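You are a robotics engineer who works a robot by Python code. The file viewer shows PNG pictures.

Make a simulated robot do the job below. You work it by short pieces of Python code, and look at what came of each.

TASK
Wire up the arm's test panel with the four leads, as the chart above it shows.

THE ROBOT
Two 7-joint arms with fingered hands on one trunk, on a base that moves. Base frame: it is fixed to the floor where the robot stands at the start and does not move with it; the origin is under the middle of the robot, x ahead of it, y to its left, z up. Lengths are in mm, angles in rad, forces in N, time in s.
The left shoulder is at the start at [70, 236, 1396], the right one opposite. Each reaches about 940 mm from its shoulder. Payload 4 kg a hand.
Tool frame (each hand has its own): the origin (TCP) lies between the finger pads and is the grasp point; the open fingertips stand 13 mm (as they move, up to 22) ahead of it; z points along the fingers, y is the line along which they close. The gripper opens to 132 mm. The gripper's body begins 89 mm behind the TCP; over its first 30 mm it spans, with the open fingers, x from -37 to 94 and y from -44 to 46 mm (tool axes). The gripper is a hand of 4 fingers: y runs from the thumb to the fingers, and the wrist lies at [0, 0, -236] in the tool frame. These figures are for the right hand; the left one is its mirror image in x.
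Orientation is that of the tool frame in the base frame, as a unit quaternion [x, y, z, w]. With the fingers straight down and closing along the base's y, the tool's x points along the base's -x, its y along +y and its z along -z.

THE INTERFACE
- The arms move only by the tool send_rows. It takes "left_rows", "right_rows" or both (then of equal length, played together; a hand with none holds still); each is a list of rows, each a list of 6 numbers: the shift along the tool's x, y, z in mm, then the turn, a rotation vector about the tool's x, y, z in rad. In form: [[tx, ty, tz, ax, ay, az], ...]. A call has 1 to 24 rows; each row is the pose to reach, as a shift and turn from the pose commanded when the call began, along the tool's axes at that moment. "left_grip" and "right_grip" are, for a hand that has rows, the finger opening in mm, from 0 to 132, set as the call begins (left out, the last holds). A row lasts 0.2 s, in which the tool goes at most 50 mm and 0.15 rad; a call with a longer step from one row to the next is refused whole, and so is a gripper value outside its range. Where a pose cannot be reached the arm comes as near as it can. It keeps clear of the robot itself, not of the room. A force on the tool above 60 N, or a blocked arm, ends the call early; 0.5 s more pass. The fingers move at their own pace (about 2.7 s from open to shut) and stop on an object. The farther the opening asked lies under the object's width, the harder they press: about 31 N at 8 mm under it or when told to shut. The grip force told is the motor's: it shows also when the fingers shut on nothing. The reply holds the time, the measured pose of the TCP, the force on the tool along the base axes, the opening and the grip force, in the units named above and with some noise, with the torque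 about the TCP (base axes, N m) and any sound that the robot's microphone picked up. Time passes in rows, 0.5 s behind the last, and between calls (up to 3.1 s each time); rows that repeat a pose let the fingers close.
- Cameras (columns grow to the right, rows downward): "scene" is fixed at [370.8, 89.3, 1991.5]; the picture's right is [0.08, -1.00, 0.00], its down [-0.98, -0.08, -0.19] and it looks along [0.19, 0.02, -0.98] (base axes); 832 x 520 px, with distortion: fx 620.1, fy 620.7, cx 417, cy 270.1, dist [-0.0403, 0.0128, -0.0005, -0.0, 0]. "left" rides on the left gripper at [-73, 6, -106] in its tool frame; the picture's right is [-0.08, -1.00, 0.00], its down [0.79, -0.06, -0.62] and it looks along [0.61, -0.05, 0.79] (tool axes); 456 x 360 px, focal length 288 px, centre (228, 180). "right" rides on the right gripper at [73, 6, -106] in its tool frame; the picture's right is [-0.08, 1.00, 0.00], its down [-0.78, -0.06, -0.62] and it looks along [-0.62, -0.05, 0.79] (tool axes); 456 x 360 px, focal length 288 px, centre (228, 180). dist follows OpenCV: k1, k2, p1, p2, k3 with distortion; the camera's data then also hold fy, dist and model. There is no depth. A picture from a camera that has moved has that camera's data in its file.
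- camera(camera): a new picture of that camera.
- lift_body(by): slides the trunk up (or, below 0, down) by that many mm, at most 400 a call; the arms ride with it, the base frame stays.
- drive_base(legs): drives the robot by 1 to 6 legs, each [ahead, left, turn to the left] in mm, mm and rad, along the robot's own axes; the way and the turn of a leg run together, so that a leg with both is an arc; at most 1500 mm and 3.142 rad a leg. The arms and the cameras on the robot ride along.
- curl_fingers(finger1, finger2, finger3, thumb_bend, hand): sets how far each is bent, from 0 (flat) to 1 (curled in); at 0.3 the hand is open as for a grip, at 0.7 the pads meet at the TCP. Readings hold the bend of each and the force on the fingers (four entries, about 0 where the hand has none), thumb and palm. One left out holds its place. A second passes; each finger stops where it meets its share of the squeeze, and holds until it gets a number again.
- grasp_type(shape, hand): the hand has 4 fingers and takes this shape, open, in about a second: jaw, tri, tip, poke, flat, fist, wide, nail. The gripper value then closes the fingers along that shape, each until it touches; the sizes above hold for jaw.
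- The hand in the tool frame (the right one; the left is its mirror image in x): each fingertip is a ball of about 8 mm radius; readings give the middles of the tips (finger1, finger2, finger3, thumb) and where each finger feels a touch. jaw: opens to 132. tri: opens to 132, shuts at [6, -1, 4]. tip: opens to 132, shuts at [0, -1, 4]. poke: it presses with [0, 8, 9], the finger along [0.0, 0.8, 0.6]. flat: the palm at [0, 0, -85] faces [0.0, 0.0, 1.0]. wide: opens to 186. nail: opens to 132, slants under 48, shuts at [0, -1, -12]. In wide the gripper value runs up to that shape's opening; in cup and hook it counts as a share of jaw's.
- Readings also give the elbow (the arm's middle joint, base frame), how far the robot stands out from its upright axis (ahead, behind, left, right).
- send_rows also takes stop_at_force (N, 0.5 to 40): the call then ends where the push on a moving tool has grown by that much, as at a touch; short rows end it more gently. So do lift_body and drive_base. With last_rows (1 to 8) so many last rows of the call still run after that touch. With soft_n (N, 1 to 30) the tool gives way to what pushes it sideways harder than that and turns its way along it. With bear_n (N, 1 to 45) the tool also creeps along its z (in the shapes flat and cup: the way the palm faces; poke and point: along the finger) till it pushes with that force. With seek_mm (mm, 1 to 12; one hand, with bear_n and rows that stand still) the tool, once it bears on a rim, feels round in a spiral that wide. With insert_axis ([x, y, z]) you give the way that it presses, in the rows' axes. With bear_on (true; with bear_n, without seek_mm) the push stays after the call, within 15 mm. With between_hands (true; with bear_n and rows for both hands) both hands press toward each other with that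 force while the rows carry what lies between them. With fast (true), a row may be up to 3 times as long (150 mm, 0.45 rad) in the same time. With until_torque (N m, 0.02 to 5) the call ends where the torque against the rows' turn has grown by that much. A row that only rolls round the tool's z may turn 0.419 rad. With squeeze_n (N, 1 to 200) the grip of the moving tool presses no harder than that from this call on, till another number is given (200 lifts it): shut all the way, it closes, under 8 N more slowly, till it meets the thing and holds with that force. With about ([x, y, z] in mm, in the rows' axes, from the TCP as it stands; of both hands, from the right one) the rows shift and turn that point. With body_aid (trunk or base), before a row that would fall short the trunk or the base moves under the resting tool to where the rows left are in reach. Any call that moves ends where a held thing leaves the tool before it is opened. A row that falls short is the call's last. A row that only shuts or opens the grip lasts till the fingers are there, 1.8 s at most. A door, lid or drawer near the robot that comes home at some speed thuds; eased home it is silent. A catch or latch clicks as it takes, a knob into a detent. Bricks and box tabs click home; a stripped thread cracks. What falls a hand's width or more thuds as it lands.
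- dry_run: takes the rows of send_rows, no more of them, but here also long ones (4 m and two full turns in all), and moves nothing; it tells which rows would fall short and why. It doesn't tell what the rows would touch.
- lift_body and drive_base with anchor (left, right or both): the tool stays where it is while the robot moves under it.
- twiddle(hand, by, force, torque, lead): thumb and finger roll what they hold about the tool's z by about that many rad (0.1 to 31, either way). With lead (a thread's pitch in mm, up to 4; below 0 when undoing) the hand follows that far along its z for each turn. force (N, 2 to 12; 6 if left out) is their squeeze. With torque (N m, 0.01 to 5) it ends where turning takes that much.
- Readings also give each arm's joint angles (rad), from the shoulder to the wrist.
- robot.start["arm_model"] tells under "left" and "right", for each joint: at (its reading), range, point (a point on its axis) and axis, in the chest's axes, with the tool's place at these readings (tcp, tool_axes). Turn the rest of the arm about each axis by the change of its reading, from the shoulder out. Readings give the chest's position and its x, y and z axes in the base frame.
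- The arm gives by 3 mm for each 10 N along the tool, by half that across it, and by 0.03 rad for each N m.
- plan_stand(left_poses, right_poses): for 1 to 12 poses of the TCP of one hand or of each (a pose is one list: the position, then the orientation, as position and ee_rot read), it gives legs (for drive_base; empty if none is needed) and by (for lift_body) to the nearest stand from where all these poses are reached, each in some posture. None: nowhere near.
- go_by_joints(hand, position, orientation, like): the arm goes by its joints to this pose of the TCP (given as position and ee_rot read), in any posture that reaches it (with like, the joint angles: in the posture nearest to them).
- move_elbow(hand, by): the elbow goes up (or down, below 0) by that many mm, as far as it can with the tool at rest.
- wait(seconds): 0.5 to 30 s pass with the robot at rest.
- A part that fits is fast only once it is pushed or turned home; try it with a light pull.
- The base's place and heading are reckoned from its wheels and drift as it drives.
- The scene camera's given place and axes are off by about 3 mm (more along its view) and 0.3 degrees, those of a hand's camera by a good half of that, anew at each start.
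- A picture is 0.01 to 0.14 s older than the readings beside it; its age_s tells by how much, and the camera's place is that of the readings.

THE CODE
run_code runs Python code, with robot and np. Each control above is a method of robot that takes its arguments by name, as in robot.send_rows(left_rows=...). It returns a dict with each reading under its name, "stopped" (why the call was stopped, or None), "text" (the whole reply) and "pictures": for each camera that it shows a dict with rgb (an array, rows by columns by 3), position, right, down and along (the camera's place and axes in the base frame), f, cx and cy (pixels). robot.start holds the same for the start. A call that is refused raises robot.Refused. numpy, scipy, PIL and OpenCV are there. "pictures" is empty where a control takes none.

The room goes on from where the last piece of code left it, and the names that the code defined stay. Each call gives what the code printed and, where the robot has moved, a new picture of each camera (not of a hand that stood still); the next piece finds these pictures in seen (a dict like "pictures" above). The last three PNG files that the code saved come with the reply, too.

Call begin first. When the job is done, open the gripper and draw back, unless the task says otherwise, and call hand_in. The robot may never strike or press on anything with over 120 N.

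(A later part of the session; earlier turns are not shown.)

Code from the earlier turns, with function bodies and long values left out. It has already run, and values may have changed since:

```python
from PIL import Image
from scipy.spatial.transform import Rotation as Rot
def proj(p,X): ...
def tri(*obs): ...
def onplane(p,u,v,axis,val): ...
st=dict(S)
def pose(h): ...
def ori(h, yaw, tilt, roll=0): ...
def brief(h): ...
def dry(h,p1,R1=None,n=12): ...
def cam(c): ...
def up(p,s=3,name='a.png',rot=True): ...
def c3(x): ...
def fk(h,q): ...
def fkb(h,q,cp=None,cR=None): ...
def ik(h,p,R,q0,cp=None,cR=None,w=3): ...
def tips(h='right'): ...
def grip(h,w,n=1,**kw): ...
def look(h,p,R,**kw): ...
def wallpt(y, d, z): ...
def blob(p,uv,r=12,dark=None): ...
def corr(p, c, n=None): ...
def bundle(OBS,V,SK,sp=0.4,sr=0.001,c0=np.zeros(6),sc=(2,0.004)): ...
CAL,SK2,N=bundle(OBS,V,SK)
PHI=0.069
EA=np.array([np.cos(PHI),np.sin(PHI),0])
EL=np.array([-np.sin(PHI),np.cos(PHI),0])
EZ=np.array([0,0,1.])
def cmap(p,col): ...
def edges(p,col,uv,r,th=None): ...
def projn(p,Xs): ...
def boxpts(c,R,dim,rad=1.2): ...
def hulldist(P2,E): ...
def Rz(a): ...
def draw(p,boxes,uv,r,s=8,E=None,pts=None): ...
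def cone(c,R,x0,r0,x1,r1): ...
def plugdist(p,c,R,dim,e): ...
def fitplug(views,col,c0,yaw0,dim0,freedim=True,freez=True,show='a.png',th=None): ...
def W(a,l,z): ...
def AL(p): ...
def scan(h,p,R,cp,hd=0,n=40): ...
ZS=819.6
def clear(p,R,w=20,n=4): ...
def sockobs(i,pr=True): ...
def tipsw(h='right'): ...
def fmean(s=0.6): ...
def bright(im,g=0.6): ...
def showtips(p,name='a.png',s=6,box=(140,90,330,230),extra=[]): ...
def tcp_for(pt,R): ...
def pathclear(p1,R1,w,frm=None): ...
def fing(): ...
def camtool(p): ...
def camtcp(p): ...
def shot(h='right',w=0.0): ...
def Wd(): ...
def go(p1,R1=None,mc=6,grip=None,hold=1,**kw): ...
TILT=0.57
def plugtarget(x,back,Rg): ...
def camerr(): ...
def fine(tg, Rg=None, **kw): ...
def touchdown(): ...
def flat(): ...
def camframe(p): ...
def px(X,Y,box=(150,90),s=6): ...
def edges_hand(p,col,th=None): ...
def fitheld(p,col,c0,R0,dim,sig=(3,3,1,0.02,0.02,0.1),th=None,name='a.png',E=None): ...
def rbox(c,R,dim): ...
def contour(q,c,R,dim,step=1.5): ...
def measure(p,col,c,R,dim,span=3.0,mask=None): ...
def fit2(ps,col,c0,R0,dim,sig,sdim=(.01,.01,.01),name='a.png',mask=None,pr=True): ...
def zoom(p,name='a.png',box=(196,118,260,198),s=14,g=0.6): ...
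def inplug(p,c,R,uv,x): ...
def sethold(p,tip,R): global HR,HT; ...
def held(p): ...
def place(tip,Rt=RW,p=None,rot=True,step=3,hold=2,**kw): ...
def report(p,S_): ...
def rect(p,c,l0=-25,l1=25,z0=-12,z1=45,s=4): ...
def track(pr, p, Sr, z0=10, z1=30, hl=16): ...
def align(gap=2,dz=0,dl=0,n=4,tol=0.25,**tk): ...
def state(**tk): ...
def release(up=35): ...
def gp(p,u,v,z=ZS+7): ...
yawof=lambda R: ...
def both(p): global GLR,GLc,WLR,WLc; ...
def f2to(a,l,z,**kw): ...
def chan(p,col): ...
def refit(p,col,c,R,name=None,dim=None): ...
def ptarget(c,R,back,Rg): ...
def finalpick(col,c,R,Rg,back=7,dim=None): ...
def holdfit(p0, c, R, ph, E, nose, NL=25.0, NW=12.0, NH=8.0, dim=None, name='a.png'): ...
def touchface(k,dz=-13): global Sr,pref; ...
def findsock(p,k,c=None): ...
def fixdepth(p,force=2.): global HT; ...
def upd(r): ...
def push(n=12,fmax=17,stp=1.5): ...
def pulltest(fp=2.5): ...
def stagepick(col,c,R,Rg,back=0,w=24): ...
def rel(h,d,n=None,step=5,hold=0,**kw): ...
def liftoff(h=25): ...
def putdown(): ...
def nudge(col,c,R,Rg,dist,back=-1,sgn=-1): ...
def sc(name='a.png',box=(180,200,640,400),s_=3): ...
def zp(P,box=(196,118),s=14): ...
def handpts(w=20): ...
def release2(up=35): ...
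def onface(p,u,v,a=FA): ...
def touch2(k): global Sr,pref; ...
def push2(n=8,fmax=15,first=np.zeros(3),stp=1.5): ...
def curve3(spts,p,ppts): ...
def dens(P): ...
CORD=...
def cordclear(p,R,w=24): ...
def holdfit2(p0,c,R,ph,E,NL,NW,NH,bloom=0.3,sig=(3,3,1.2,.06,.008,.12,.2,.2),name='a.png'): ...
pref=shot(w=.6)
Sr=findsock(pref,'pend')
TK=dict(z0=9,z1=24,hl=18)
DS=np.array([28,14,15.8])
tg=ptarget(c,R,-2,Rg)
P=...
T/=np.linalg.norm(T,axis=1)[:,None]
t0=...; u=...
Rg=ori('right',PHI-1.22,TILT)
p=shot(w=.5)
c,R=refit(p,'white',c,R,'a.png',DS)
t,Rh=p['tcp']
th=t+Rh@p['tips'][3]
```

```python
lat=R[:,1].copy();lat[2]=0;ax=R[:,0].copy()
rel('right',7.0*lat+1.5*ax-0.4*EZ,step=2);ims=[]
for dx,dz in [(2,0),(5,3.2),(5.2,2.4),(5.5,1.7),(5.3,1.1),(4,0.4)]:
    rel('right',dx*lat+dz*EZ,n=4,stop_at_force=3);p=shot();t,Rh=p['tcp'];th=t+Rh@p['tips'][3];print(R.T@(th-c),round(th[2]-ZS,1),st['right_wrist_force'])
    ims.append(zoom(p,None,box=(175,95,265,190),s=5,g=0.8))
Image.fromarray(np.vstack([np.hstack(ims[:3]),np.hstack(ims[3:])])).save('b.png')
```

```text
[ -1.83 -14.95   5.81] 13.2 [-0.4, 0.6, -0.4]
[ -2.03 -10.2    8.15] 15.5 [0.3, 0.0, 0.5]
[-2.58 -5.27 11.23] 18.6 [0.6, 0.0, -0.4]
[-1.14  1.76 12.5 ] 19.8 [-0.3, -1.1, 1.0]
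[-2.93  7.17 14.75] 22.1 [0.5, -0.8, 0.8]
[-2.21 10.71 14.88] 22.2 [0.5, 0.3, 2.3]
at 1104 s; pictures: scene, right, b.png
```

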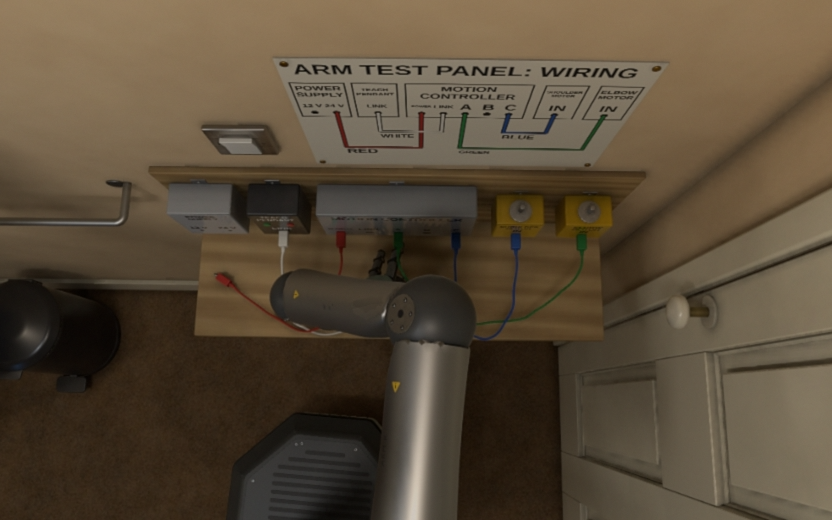

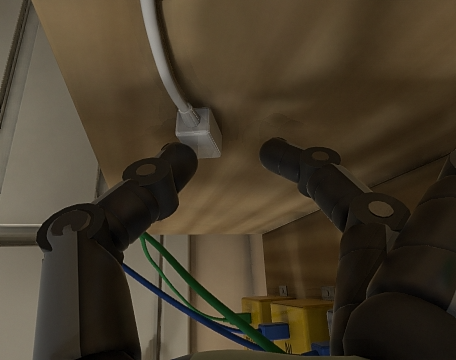

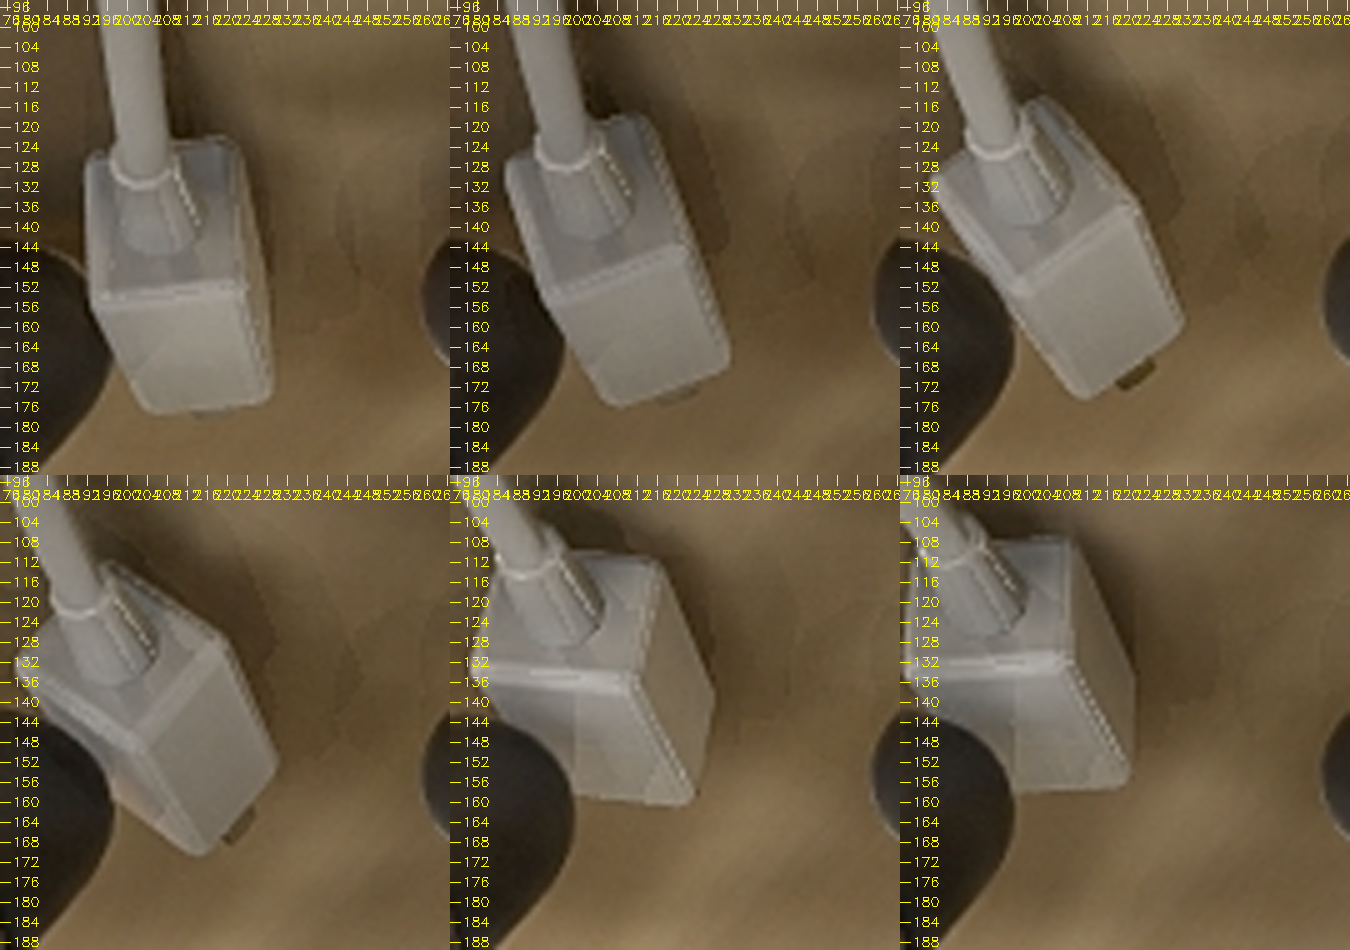

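```python
ims=[]
for dx,dz in [(0,2.0),(-8,0),(-8,-1),(-5,-3)]:
    rel('right',dx*lat+dz*EZ,n=4,stop_at_force=3);p=shot();t,Rh=p['tcp'];th=t+Rh@p['tips'][3];print(R.T@(th-c),round(th[2]-ZS,1),st['right_wrist_force'])
    ims.append(zoom(p,None,box=(170,90,270,185),s=5,g=0.8))
Image.fromarray(np.vstack([np.hstack(ims[:2]),np.hstack(ims[2:])])).save('b.png')
```

```text
[-3.84 11.35 16.91] 24.3 [0.5, -0.1, 0.3]
[-1.65  2.54 16.76] 24.1 [0.7, -0.8, -0.1]
[-3.25 -6.35 14.59] 21.9 [0.0, -1.1, -0.9]
[ -1.48 -10.75  12.7 ] 20.0 [-0.4, 0.3, -0.1]
at 1109 s; pictures: scene, right, b.png
```

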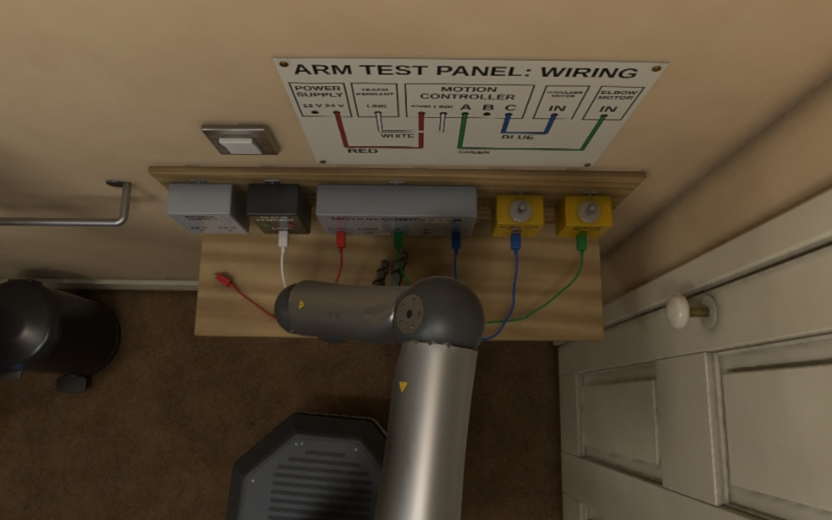

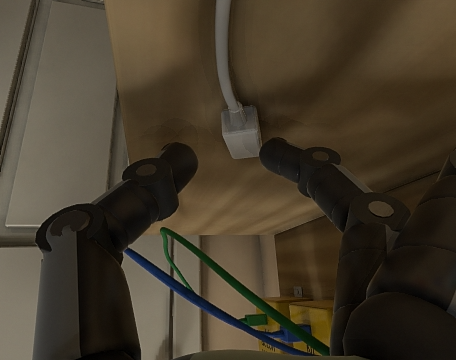

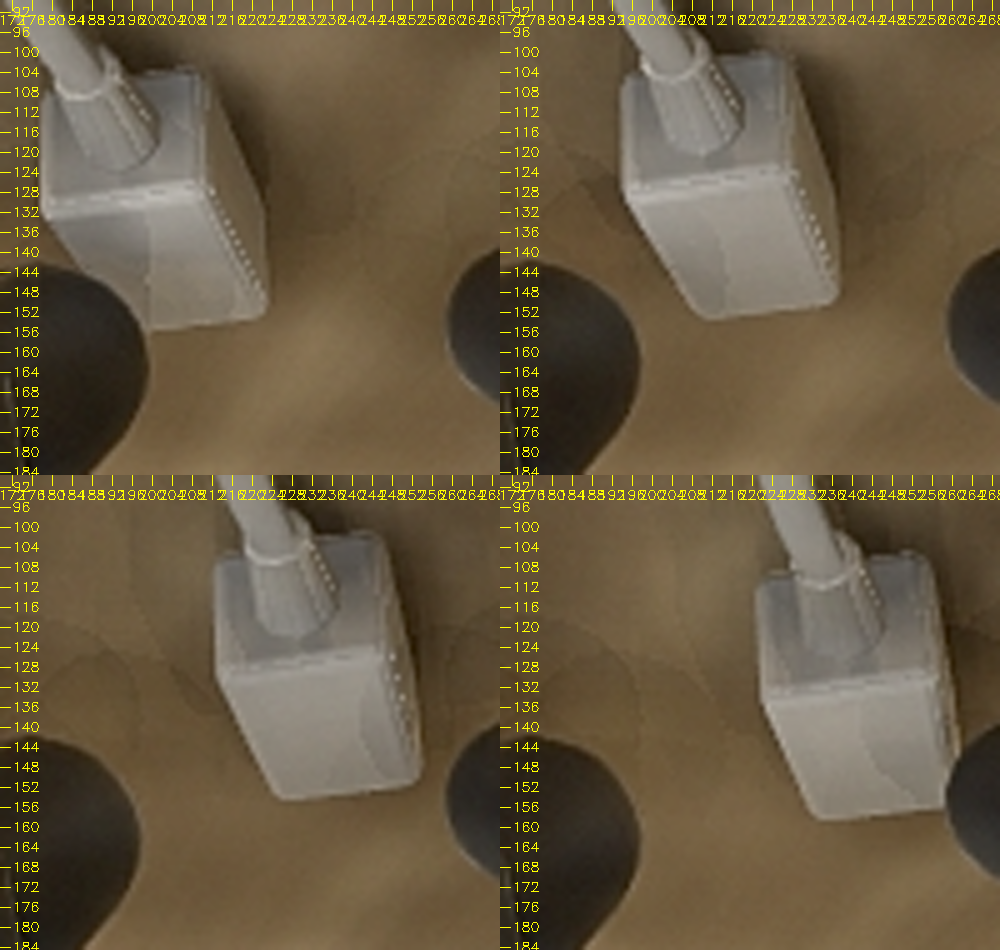

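```python
p=shot(w=.5);c,R=refit(p,'white',gp(p,240,131),Rz(PHI-1.13),'a.png');c,R=refit(p,'white',c,R,'a.png')
Rg=ori('right',PHI+yawof(R)+0.05,TILT);print(cordclear(ptarget(c,R,8,Rg),Rg))
fine(ptarget(c,R,8,Rg)+[0,0,5],Rg,stop_at_force=3)
grip('right',24,2)
p=shot(w=.5);c,R=refit(p,'white',c,R,'a.png');Rg=ori('right',PHI+yawof(R)+0.05,TILT)
c,R,p0,pg,ph=finalpick('white',c,R,Rg,back=8)
ims=[zoom(q,None,box=(170,90,300,200),s=5,g=0.8) for q in (p0,pg,ph)]
Image.fromarray(np.hstack(ims)).save('b.png')
```

```text
white [544.75  73.62 826.9 ] yaw -1.136
white [544.75  73.61 826.9 ] yaw -1.136
{'red': (39, 'cam'), 'green': (25, 'spk3')}
white [542.93  73.58 826.91] yaw -1.116
white [543.72  74.99 826.91] yaw -1.111
err [-0.66 -0.17 -0.16]
  >> stopped in row 13 (right hand): the force on the tool changed by as much as was asked; the commanded pose now lies on the row's line, as far along as the tool got
w 23.5 gf 0.0 ff [0.0, 0.1, 0.0, 0.1, 1.0, 0.0] touch [None, None, None, [6.6, -23.9, 14.4]] tips [0.3, 20.0, 4.4] [-0.4, -21.3, 3.3] F [-0.4, -0.4, 1.9] p [540.82  83.11 835.7 ]
white [544.82  71.32 826.99] yaw -1.108
w 11.9 gf 15.1 ff [0.0, 22.1, 0.0, 0.0, 22.6, 0.0] touch [None, [-0.6, 6.3, 4.6], None, [0.1, -9.9, 3.2]] tips [-0.3, 12.1, 5.7] [0.0, -14.9, 2.5] F [-0.4, -0.2, 1.0] p [540.84  83.41 835.4 ]
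w 12.5 gf 14.1 ff [0.0, 12.4, 0.0, 0.0, 12.4, 0.0] touch [None, [0.6, 7.0, 4.8], None, [-0.1, -9.0, 3.0]] tips [-0.3, 12.1, 5.7] [0.1, -16.6, 2.4] F [0.7, -0.2, 0.3] p [540.55  82.13 849.3 ]
[22.3, 103.1, -12.4] [-22.9, 104.4, -12.9]
w 107.5 gf 12.8 ff [0.0, 12.4, 0.0, 0.0, 12.4, 0.0] touch [None, [-0.1, 7.7, 4.6], None, [0.1, -9.4, 3.5]] tips [-0.3, 12.1, 5.7] [0.1, -16.6, 2.4] F [-1.0, 0.0, 0.3] p [540.56  82.23 849.3 ]
at 1123 s; pictures: scene, right, a.png, b.png
```

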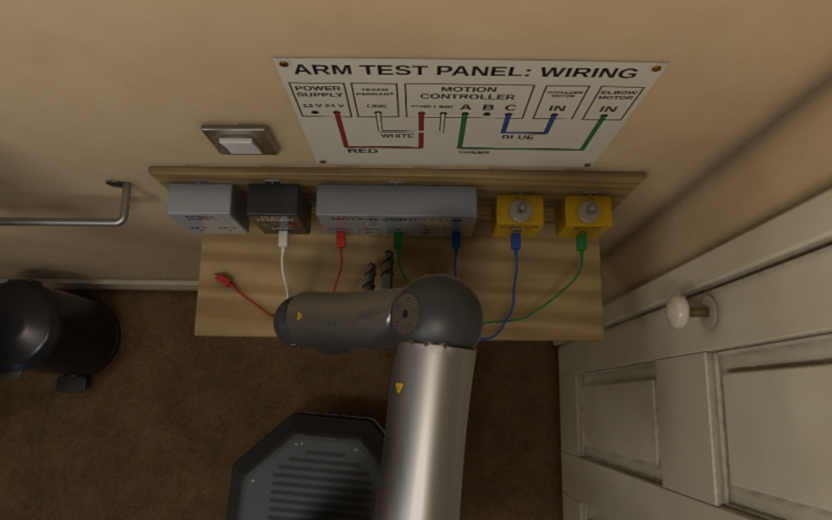

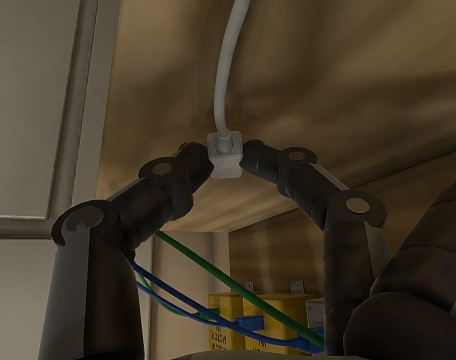

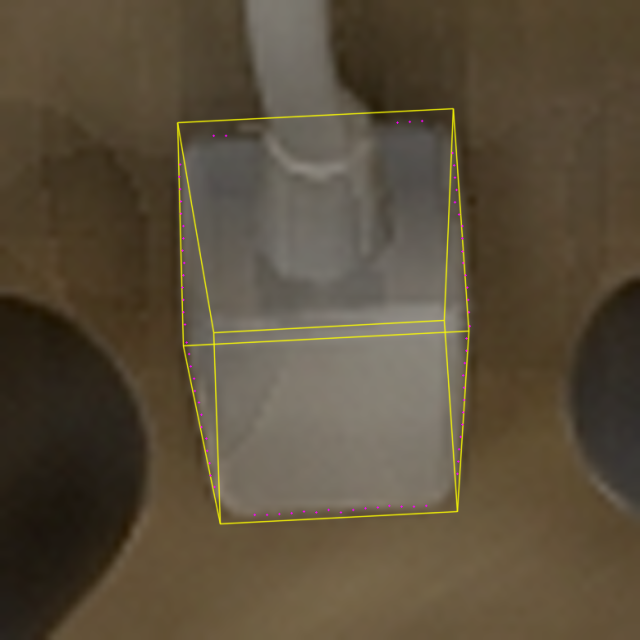

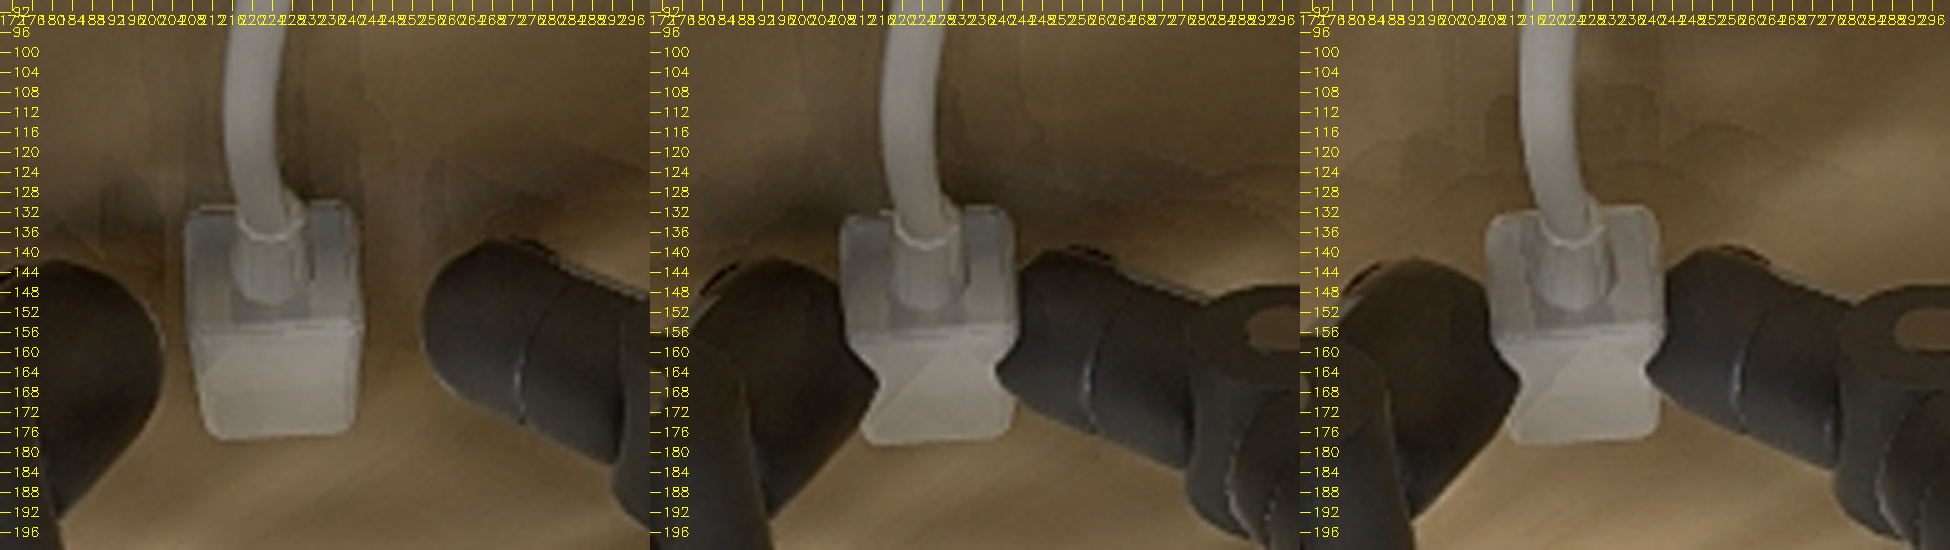

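```python
CORD['white']=dens([(633,304,945),(612,304,941),(590,305,930),(555,304,900),(525,302,862),(505,290,830)])
def gc(p,R,**kw):
    p0_,R0_=pose('right');sl=Rot.from_matrix(R0_.T@R).as_rotvec();m={}
    for t in np.linspace(0,1,9):
        for k,v in cordclear(p0_+(p-p0_)*t,R0_@Rot.from_rotvec(sl*t).as_matrix(),14).items():m[k]=min(m.get(k,(999,)),v)
    print('cords',m);return go(p,R,**kw)
gc(W(500,95,865),ori('right',PHI-1.0,TILT),step=8,stop_at_force=4)
gc(W(495,110,940),ori('right',PHI-0.75,TILT),step=10,stop_at_force=4)
gc(W(540,145,965),ori('right',PHI-0.15,TILT),step=10,stop_at_force=4)
gc(W(595,155,950),ori('right',PHI+0.04,TILT),step=8,hold=2);fing()
ph=shot(w=.6);zoom(ph,'b.png',g=0.75);s=sc(box=(120,200,580,400))
```

```text
cords {'red': (35, 'spk'), 'green': (21, 'spk2'), 'white': (94, 'cam')}
at [499.03  96.32 866.3 ] err [-0.97  1.32  1.3 ] aerr 0.008 F [0.3 0.3 0.5] gf 12.3 clr (27.0, 'spk', 'shelf') J [ 1.7  0.1 -2.4  2.  -1.3 -0.4  2.8]
cords {'red': (17, 'sp'), 'green': (42, 'spk'), 'white': (96, 'sp')}
at [495.89 108.97 940.5 ] err [ 0.89 -1.03  0.5 ] aerr 0.005 F [-0.6  0.2 -0.1] gf 12.6 clr (40.7, 'sp', 'p_POWER') J [ 2.   0.1 -2.3  2.3 -1.3 -0.4  2.7]
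cords {'red': (33, 'sp'), 'green': (59, 'th'), 'white': (72, 'sp')}
at [539.45 146.05 964.3 ] err [-0.55  1.05 -0.7 ] aerr 0.007 F [-0.7 -0.7 -0.1] gf 12.5 clr (39.8, 'sp', 'p_POWER') J [ 1.9  0.4 -2.2  2.3 -1.1 -0.6  1.9]
cords {'red': (23, 'f2k'), 'green': (20, 'thk'), 'white': (45, 'sp')}
at [595.77 154.49 949.8 ] err [ 0.77 -0.51 -0.2 ] aerr 0.007 F [ 0.1  0.4 -0.1] gf 11.9 clr (22.0, 'thk', 'p_A') J [ 1.9  0.6 -2.2  2.1 -0.9 -0.6  1.3]
w 107.5 gf 11.9 ff [0.1, 12.2, 0.1, 0.0, 12.3, 0.1] touch [None, [-0.4, 7.1, 4.8], None, [0.6, -9.9, 3.4]] tips [-0.3, 12.1, 5.7] [0.1, -16.6, 2.4] F [0.1, 0.4, -0.1] p [595.77 154.49 949.8 ]
at 1134 s; pictures: scene, right, b.png, a.png
```

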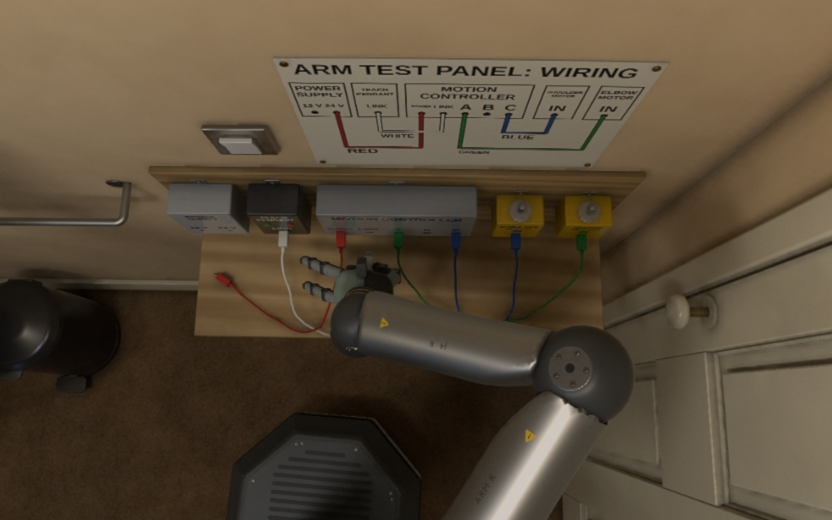

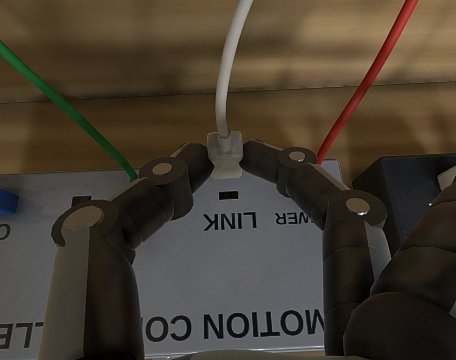

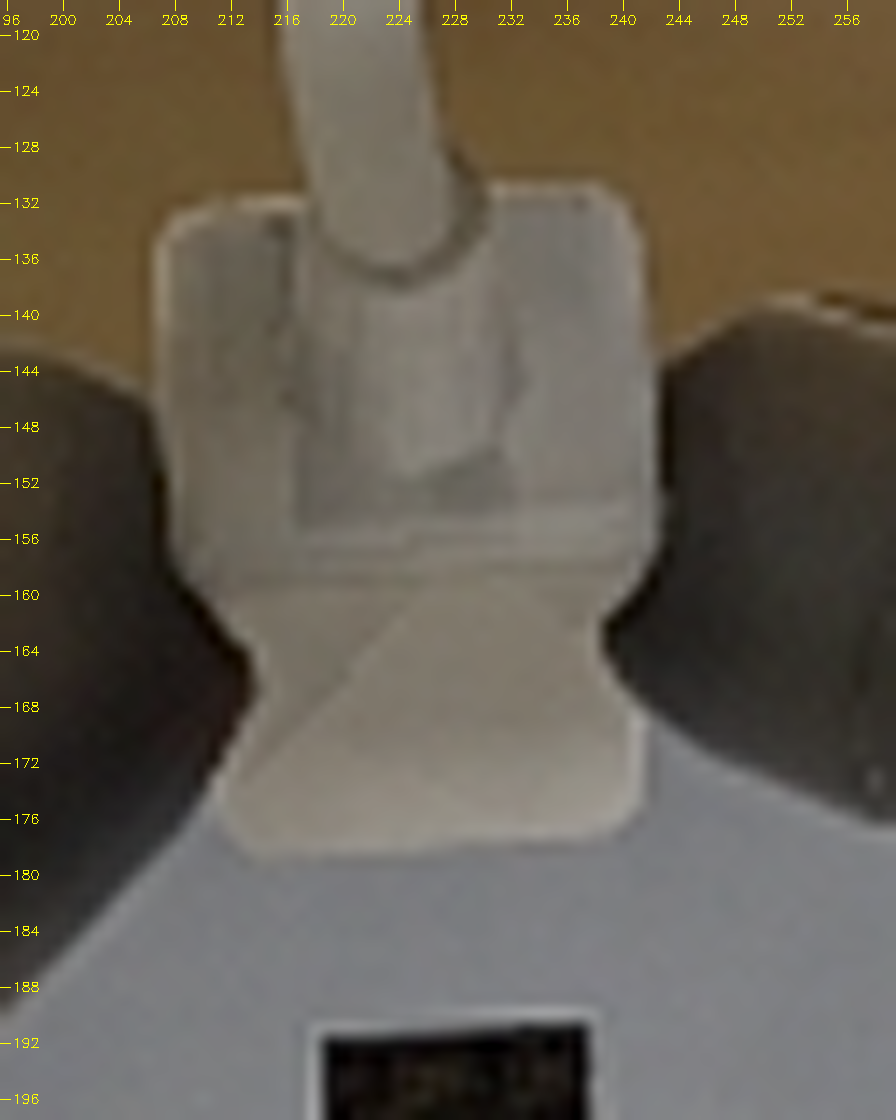

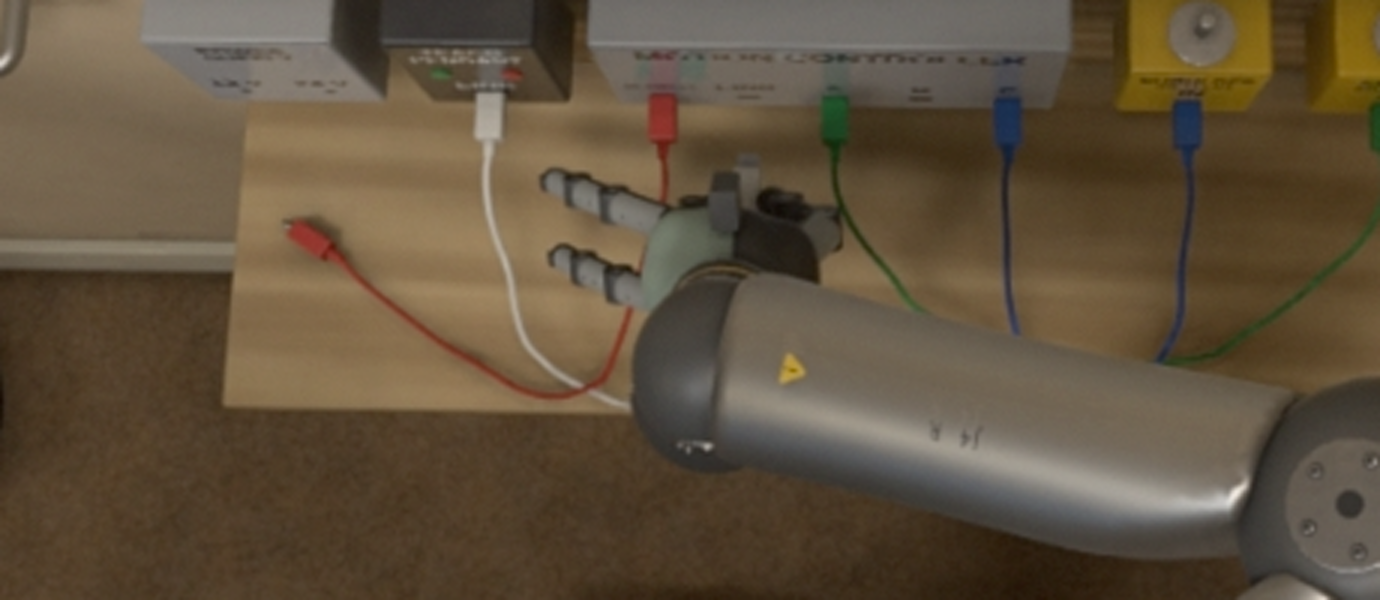

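```python
E=zp([(151,260),(152,340),(157,420),(643,240),(651,300),(657,350),(215,200),(280,195),(520,180),(580,181),(280,860),(420,852),(560,842),(214,810),(646,780)])
holdfit2(p0,c,R,ph,E,22.3,12,4.5)
p=shot();Sx=findsock(p,'LINK');report(p,Sx)
t,Rh=p['tcp'];e=Sx-6*EA-6*EZ-held(p)[0];print(clear(t+e,Rh,12,3));e=Sx+9*EA-held(p)[0];print(clear(t+e,Rh,12,4))
place(Sx-12*EA-5*EZ,p=p,step=4)
p=shot(w=.6);Sx=findsock(p,'LINK');report(p,Sx)
place(Sx-5*EA-6*EZ,p=p)
pref=shot(w=.6);Sr=findsock(pref,'LINK');report(pref,Sr);zoom(pref,'c.png',box=(190,120,270,230),s=8);fing()
rel('right',[0,0,Sr[2]-held(pref)[0][2]],step=3,hold=1)
TK=dict(z0=9,z1=24,hl=16)
p,S_=align(gap=2.5,dz=-0.1,tol=0.3,n=6,**TK);zoom(p,'b.png',box=(190,120,270,230),s=8);fing()
```

```text
shift [-3.27  0.29  1.85] rot [-9.89 -1.19 -8.31] dim [28.   16.03 14.04] res [ 0.1  0.6  0.2 -0.4  0.3  0.8 -0.   0.3  0.4 -0.6  0.1  0.2 -0.1 -0.   0. ]
tip in tool [-22.38  -2.79  23.34] plug rot in world [-12.46  13.21  -5.09]
LINK [661.   152.62 945.87] size 13.125 5.75 area 68.359375
tip-socket (a,l,z) [-34.47  -0.43  -3.56] rot mrad [-12.46  13.21  -5.09] F [0.1, 0.5, -0.3]
[(-3.4, 'thk', 'p_A'), (-1.5, 'f2k', 'p_POWER'), (15.9, 'f2', 'p_POWER')]
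[(0.6, 'thk', 'p_A'), (0.9, 'f2k', 'p_POWER'), (4.4, 'sp', 'pend'), (9.6, 'th', 'ctrl')]
LINK [661.   153.8  945.58] size 13.375 5.875 area 71.8125
tip-socket (a,l,z) [-11.75  -0.26  -4.73] rot mrad [ 0.5   0.87 -7.01] F [0.5, 0.1, -0.1]
Traceback (most recent call last):
  File "code161", line 7, in <module>
    place(Sx-5*EA-6*EZ,p=p)
    ~~~~~^^^^^^^^^^^^^^^^^^
  File "code47", line 15, in place
    if c[0]<-1:raise RuntimeError(str(c))
               ^^^^^^^^^^^^^^^^^^^^^^^^^^
RuntimeError: (-4.8, 'thk', 'p_A')
at 1136 s; pictures: scene, right
```

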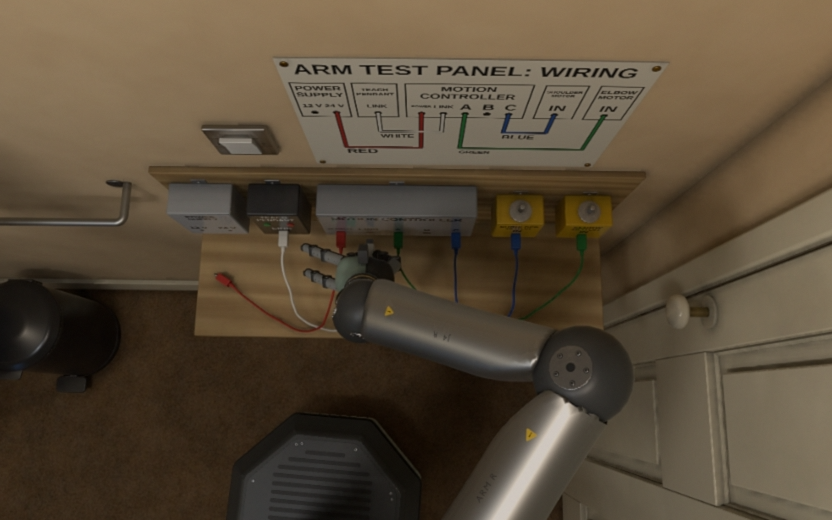

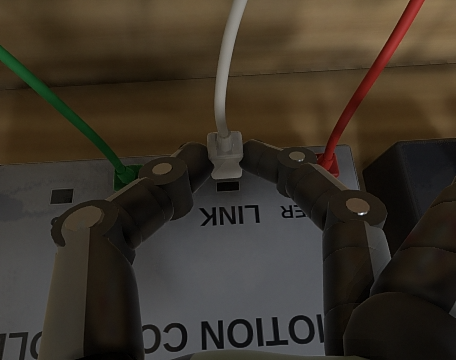

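```python
pref=shot(w=.5);Sr=findsock(pref,'LINK');report(pref,Sr);up(pref,3,'b.png',False)
t,Rh=pref['tcp'];q=corr(pref,CAL);o=np.array(q['position'])
def tool_on_x(u,v,x):
    a_=onplane(q,u,v,2,o[2]-50);d=Rh.T@(a_-o);ot=Rh.T@(o-t);return ot+d*(x-ot[0])/d[0]
for nm,(u,v),(u2,v2) in [('th1',(162,169),(139,176)),('f1',(297,156),(317,156)),('th2',(86,214),(53,228)),('f2',(357,206),(385,210))]:
    for x in (8,10):
        A_=tool_on_x(u,v,x);B_=tool_on_x(u2,v2,x);print(nm,x,A_,round(np.linalg.norm(A_-B_),1))
```

```text
LINK [661.   153.7  945.56] size 13.375 5.875 area 71.84375
tip-socket (a,l,z) [-11.66  -0.3   -4.7 ] rot mrad [ 0.53  0.82 -7.17] F [-0.5, 0.1, -0.9]
th1 8 [  8.   -26.65 -12.95] 9.5
th1 10 [ 10.   -25.7  -15.81] 9.2
f1 8 [  8.    28.93 -10.12] 7.9
f1 10 [ 10.    28.22 -13.06] 7.7
th2 8 [  8.   -49.19 -37.08] 10.7
th2 10 [ 10.   -47.57 -39.22] 10.4
f2 8 [  8.    42.25 -41.04] 8.2
f2 10 [ 10.    41.15 -43.06] 8.0
at 1137 s; pictures: scene, b.png
```

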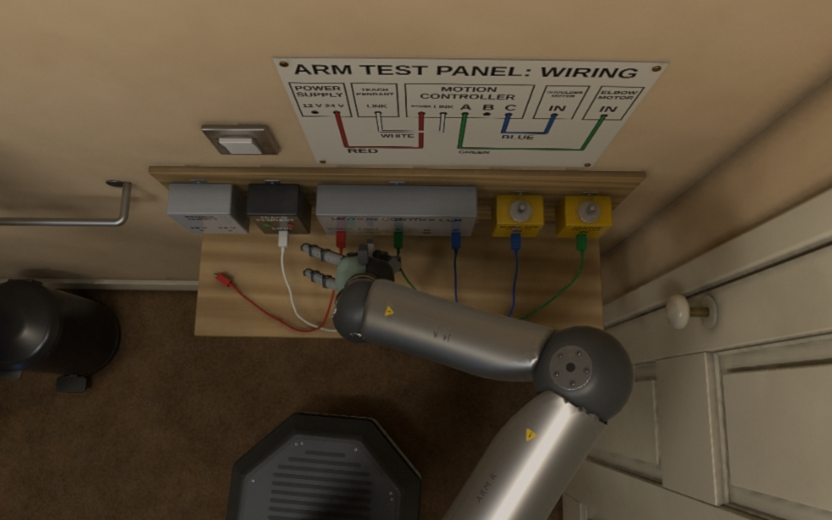

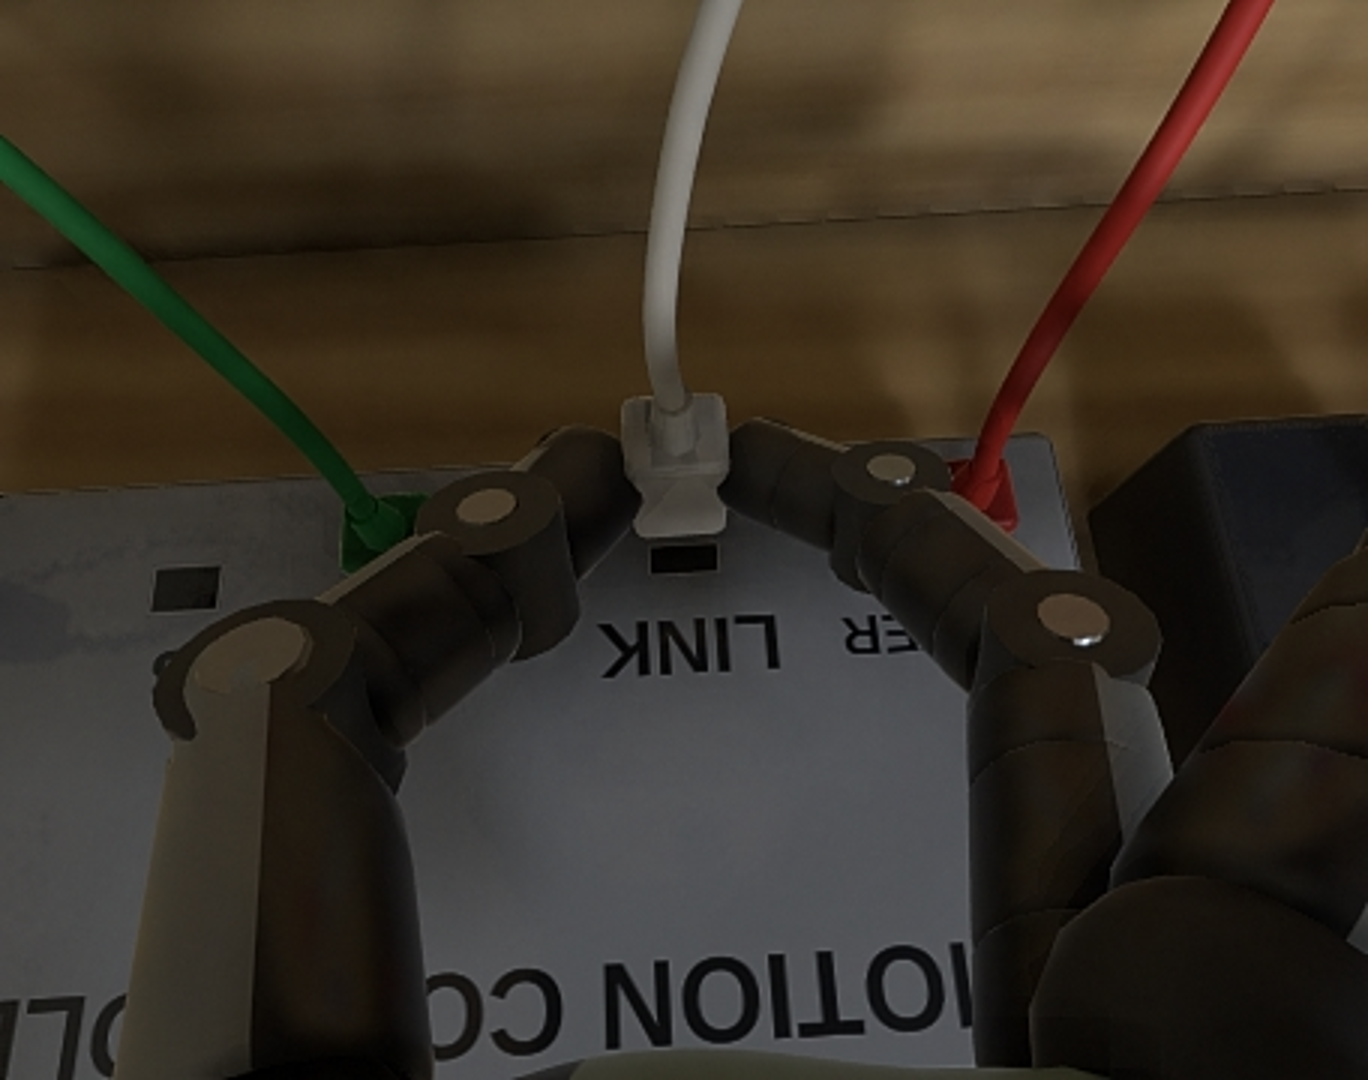

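```python
rel('right',[0,0,Sr[2]-held(pref)[0][2]],step=3,hold=1)
rel('right',7*EA,step=2,stop_at_force=3)
TK=dict(z0=9,z1=24,hl=16)
p,S_=align(gap=2.5,dz=-0.1,tol=0.3,n=6,**TK);zoom(p,'a.png',box=(190,120,270,230),s=8)
rel('right',5.5*EA,step=0.5,stop_at_force=3);p=state(**TK);zoom(p,'b.png',box=(190,120,270,230),s=8);fing()
```

```text
0.92 tip-socket (a,l,z) [-4.69  0.49  0.09] rot mrad [ 0.67  0.07 -6.51] F [0.4, 0.0, -0.6]
0.91 tip-socket (a,l,z) [-3.4 -0.9 -0.5] rot mrad [-1.31  2.63 -6.65] F [-0.7, -0.3, -0.6]
0.91 tip-socket (a,l,z) [-0.67  0.71 -0.36] rot mrad [ 0.16  1.39 -5.55] F [-0.5, 0.3, 0.4]
0.92 tip-socket (a,l,z) [-2.7  -0.44 -0.08] rot mrad [-0.19  0.94 -5.93] F [-0.1, -0.8, -0.3]
0.91 tip-socket (a,l,z) [-2.69  0.37  0.14] rot mrad [ 0.01  2.94 -5.62] F [0.7, 0.9, -0.2]
0.91 tip-socket (a,l,z) [-2.69  0.39  0.14] rot mrad [ 0.01  2.89 -5.62] F [0.9, -0.5, 0.2]
0.9 tip-socket (a,l,z) [-3.64 -0.72  0.65] rot mrad [ 0.92  2.52 -4.97] F [-0.2, -0.7, -0.3]
0.9 tip-socket (a,l,z) [ 0.74 -0.7   0.21] rot mrad [ 1.89  1.47 -5.37] F [-3.2, 0.6, 0.5]
w 107.5 gf 12.5 ff [0.0, 12.6, 0.0, 0.0, 12.4, 0.0] touch [None, [-0.2, 6.9, 4.5], None, [-0.1, -9.3, 3.1]] tips [-0.3, 12.1, 5.7] [0.1, -16.6, 2.4] F [-3.2, 0.6, 0.5] p [630.28 154.91 952.8 ]
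at 1149 s; pictures: scene, right, a.png, b.png
```

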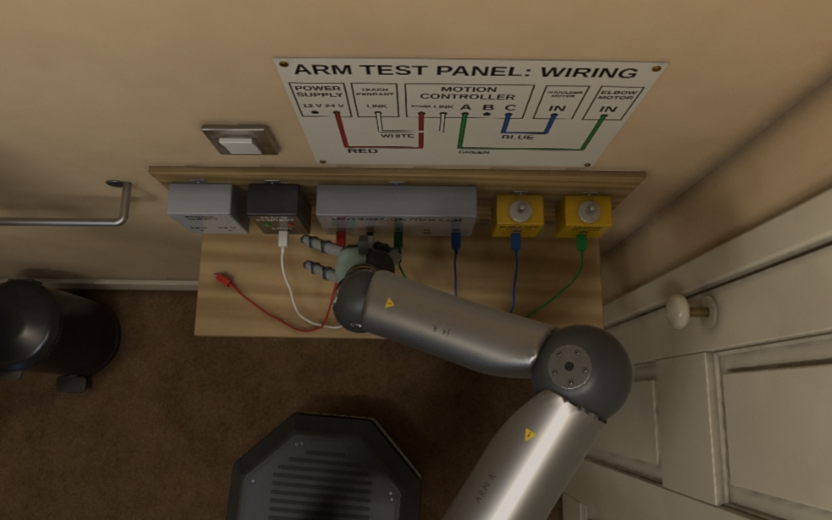

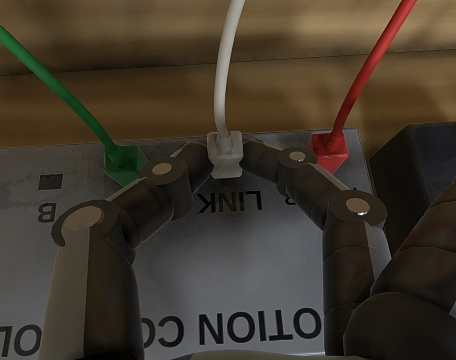

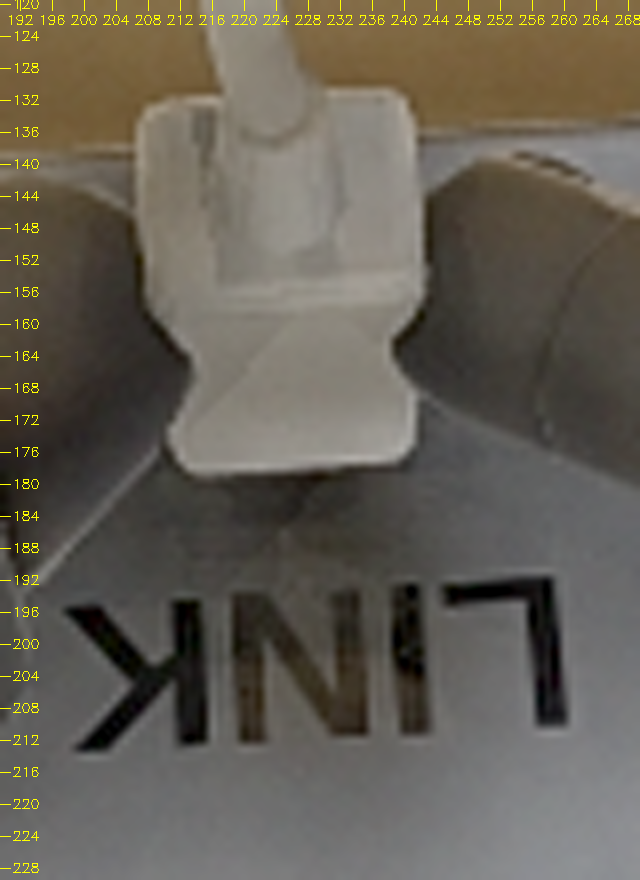

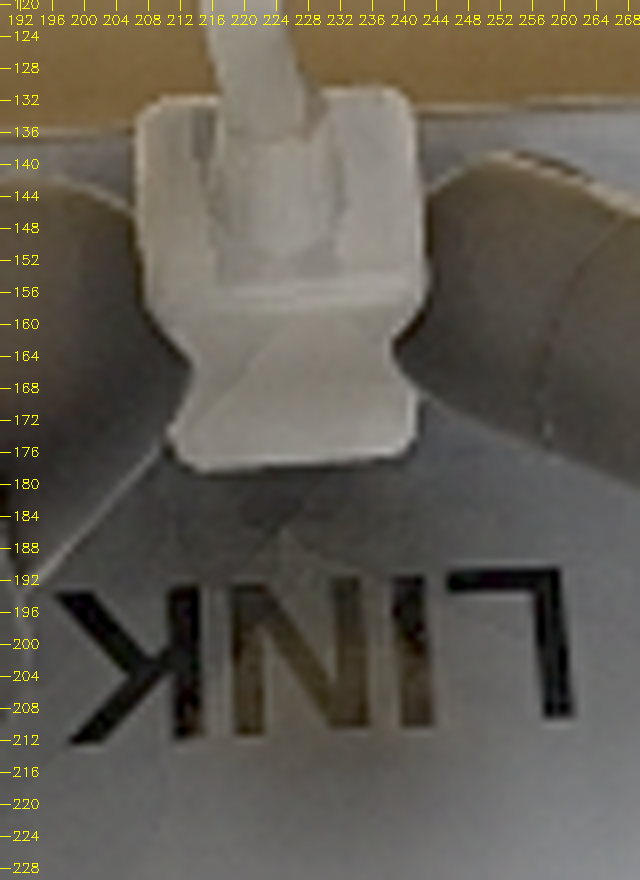

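```python
for i in range(3):
    rel('right',0.7*EL-(0.4 if i==0 else 0)*EA,n=2);p=state(**TK)
    S_,m=track(pref,p,Sr,**TK);e=AL(held(p)[0])-AL(S_)
    if e[1]>-0.15:break
zoom(p,'b.png',box=(190,120,270,230),s=8);fing()
```

```text
0.89 tip-socket (a,l,z) [ 2.71 -0.33 -0.71] rot mrad [-0.6   3.21 -7.46] F [-2.9, -0.5, 0.9]
0.9 tip-socket (a,l,z) [ 2.57  0.08 -0.27] rot mrad [-0.55  2.74 -7.92] F [-0.3, -1.4, -0.3]
w 107.6 gf 12.7 ff [0.0, 12.0, 0.0, 0.0, 13.0, 0.1] touch [None, [0.0, 7.2, 4.7], None, [0.3, -9.1, 3.5]] tips [-0.3, 12.1, 5.7] [0.1, -16.6, 2.4] F [-0.3, -1.4, -0.3] p [630.59 155.09 952.  ]
at 1151 s; pictures: scene, b.png
```

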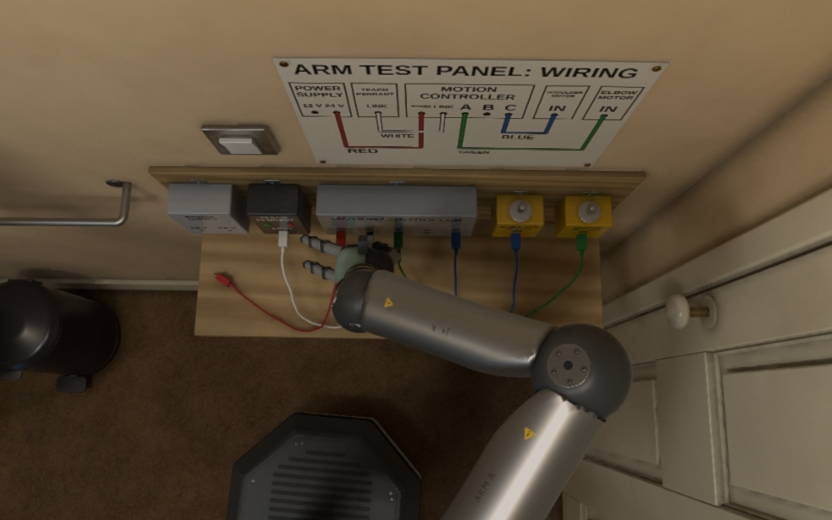

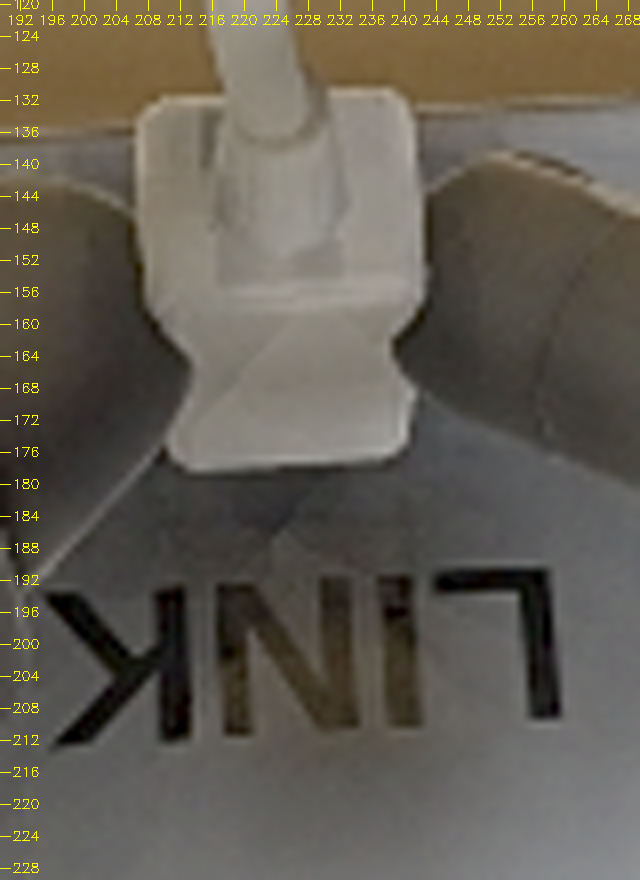

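```python
push2(n=3,first=-0.4*EL,fmax=7)
```

```text
0.89 tip-socket (a,l,z) [ 2.71  0.25 -0.28] rot mrad [ 1.06  4.29 -6.1 ] F [-2.7, -1.4, 0.3]
   gap 11.7 [-0.01, -0.01, -0.03] [0.0, 12.3, 0.1, 0.1, 13.2, 0.1] [630.61 155.29 953.8 ]
0.89 tip-socket (a,l,z) [ 2.96  0.2  -0.09] rot mrad [ 1.08  5.08 -5.61] F [-4.2, -2.1, 1.3]
   gap 11.7 [-0.02, 0.0, -0.07] [0.0, 12.4, 0.0, 0.0, 13.3, 0.0] [630.9  155.17 954.1 ]
0.89 tip-socket (a,l,z) [ 4.1   0.26 -0.1 ] rot mrad [ 0.24  4.03 -4.79] F [-5.8, -0.2, 1.2]
   gap 11.7 [-0.01, 0.0, -0.03] [0.0, 12.7, 0.0, 0.0, 13.5, 0.0] [632.4  155.07 952.7 ]
at 1155 s; pictures: scene, b.png
```

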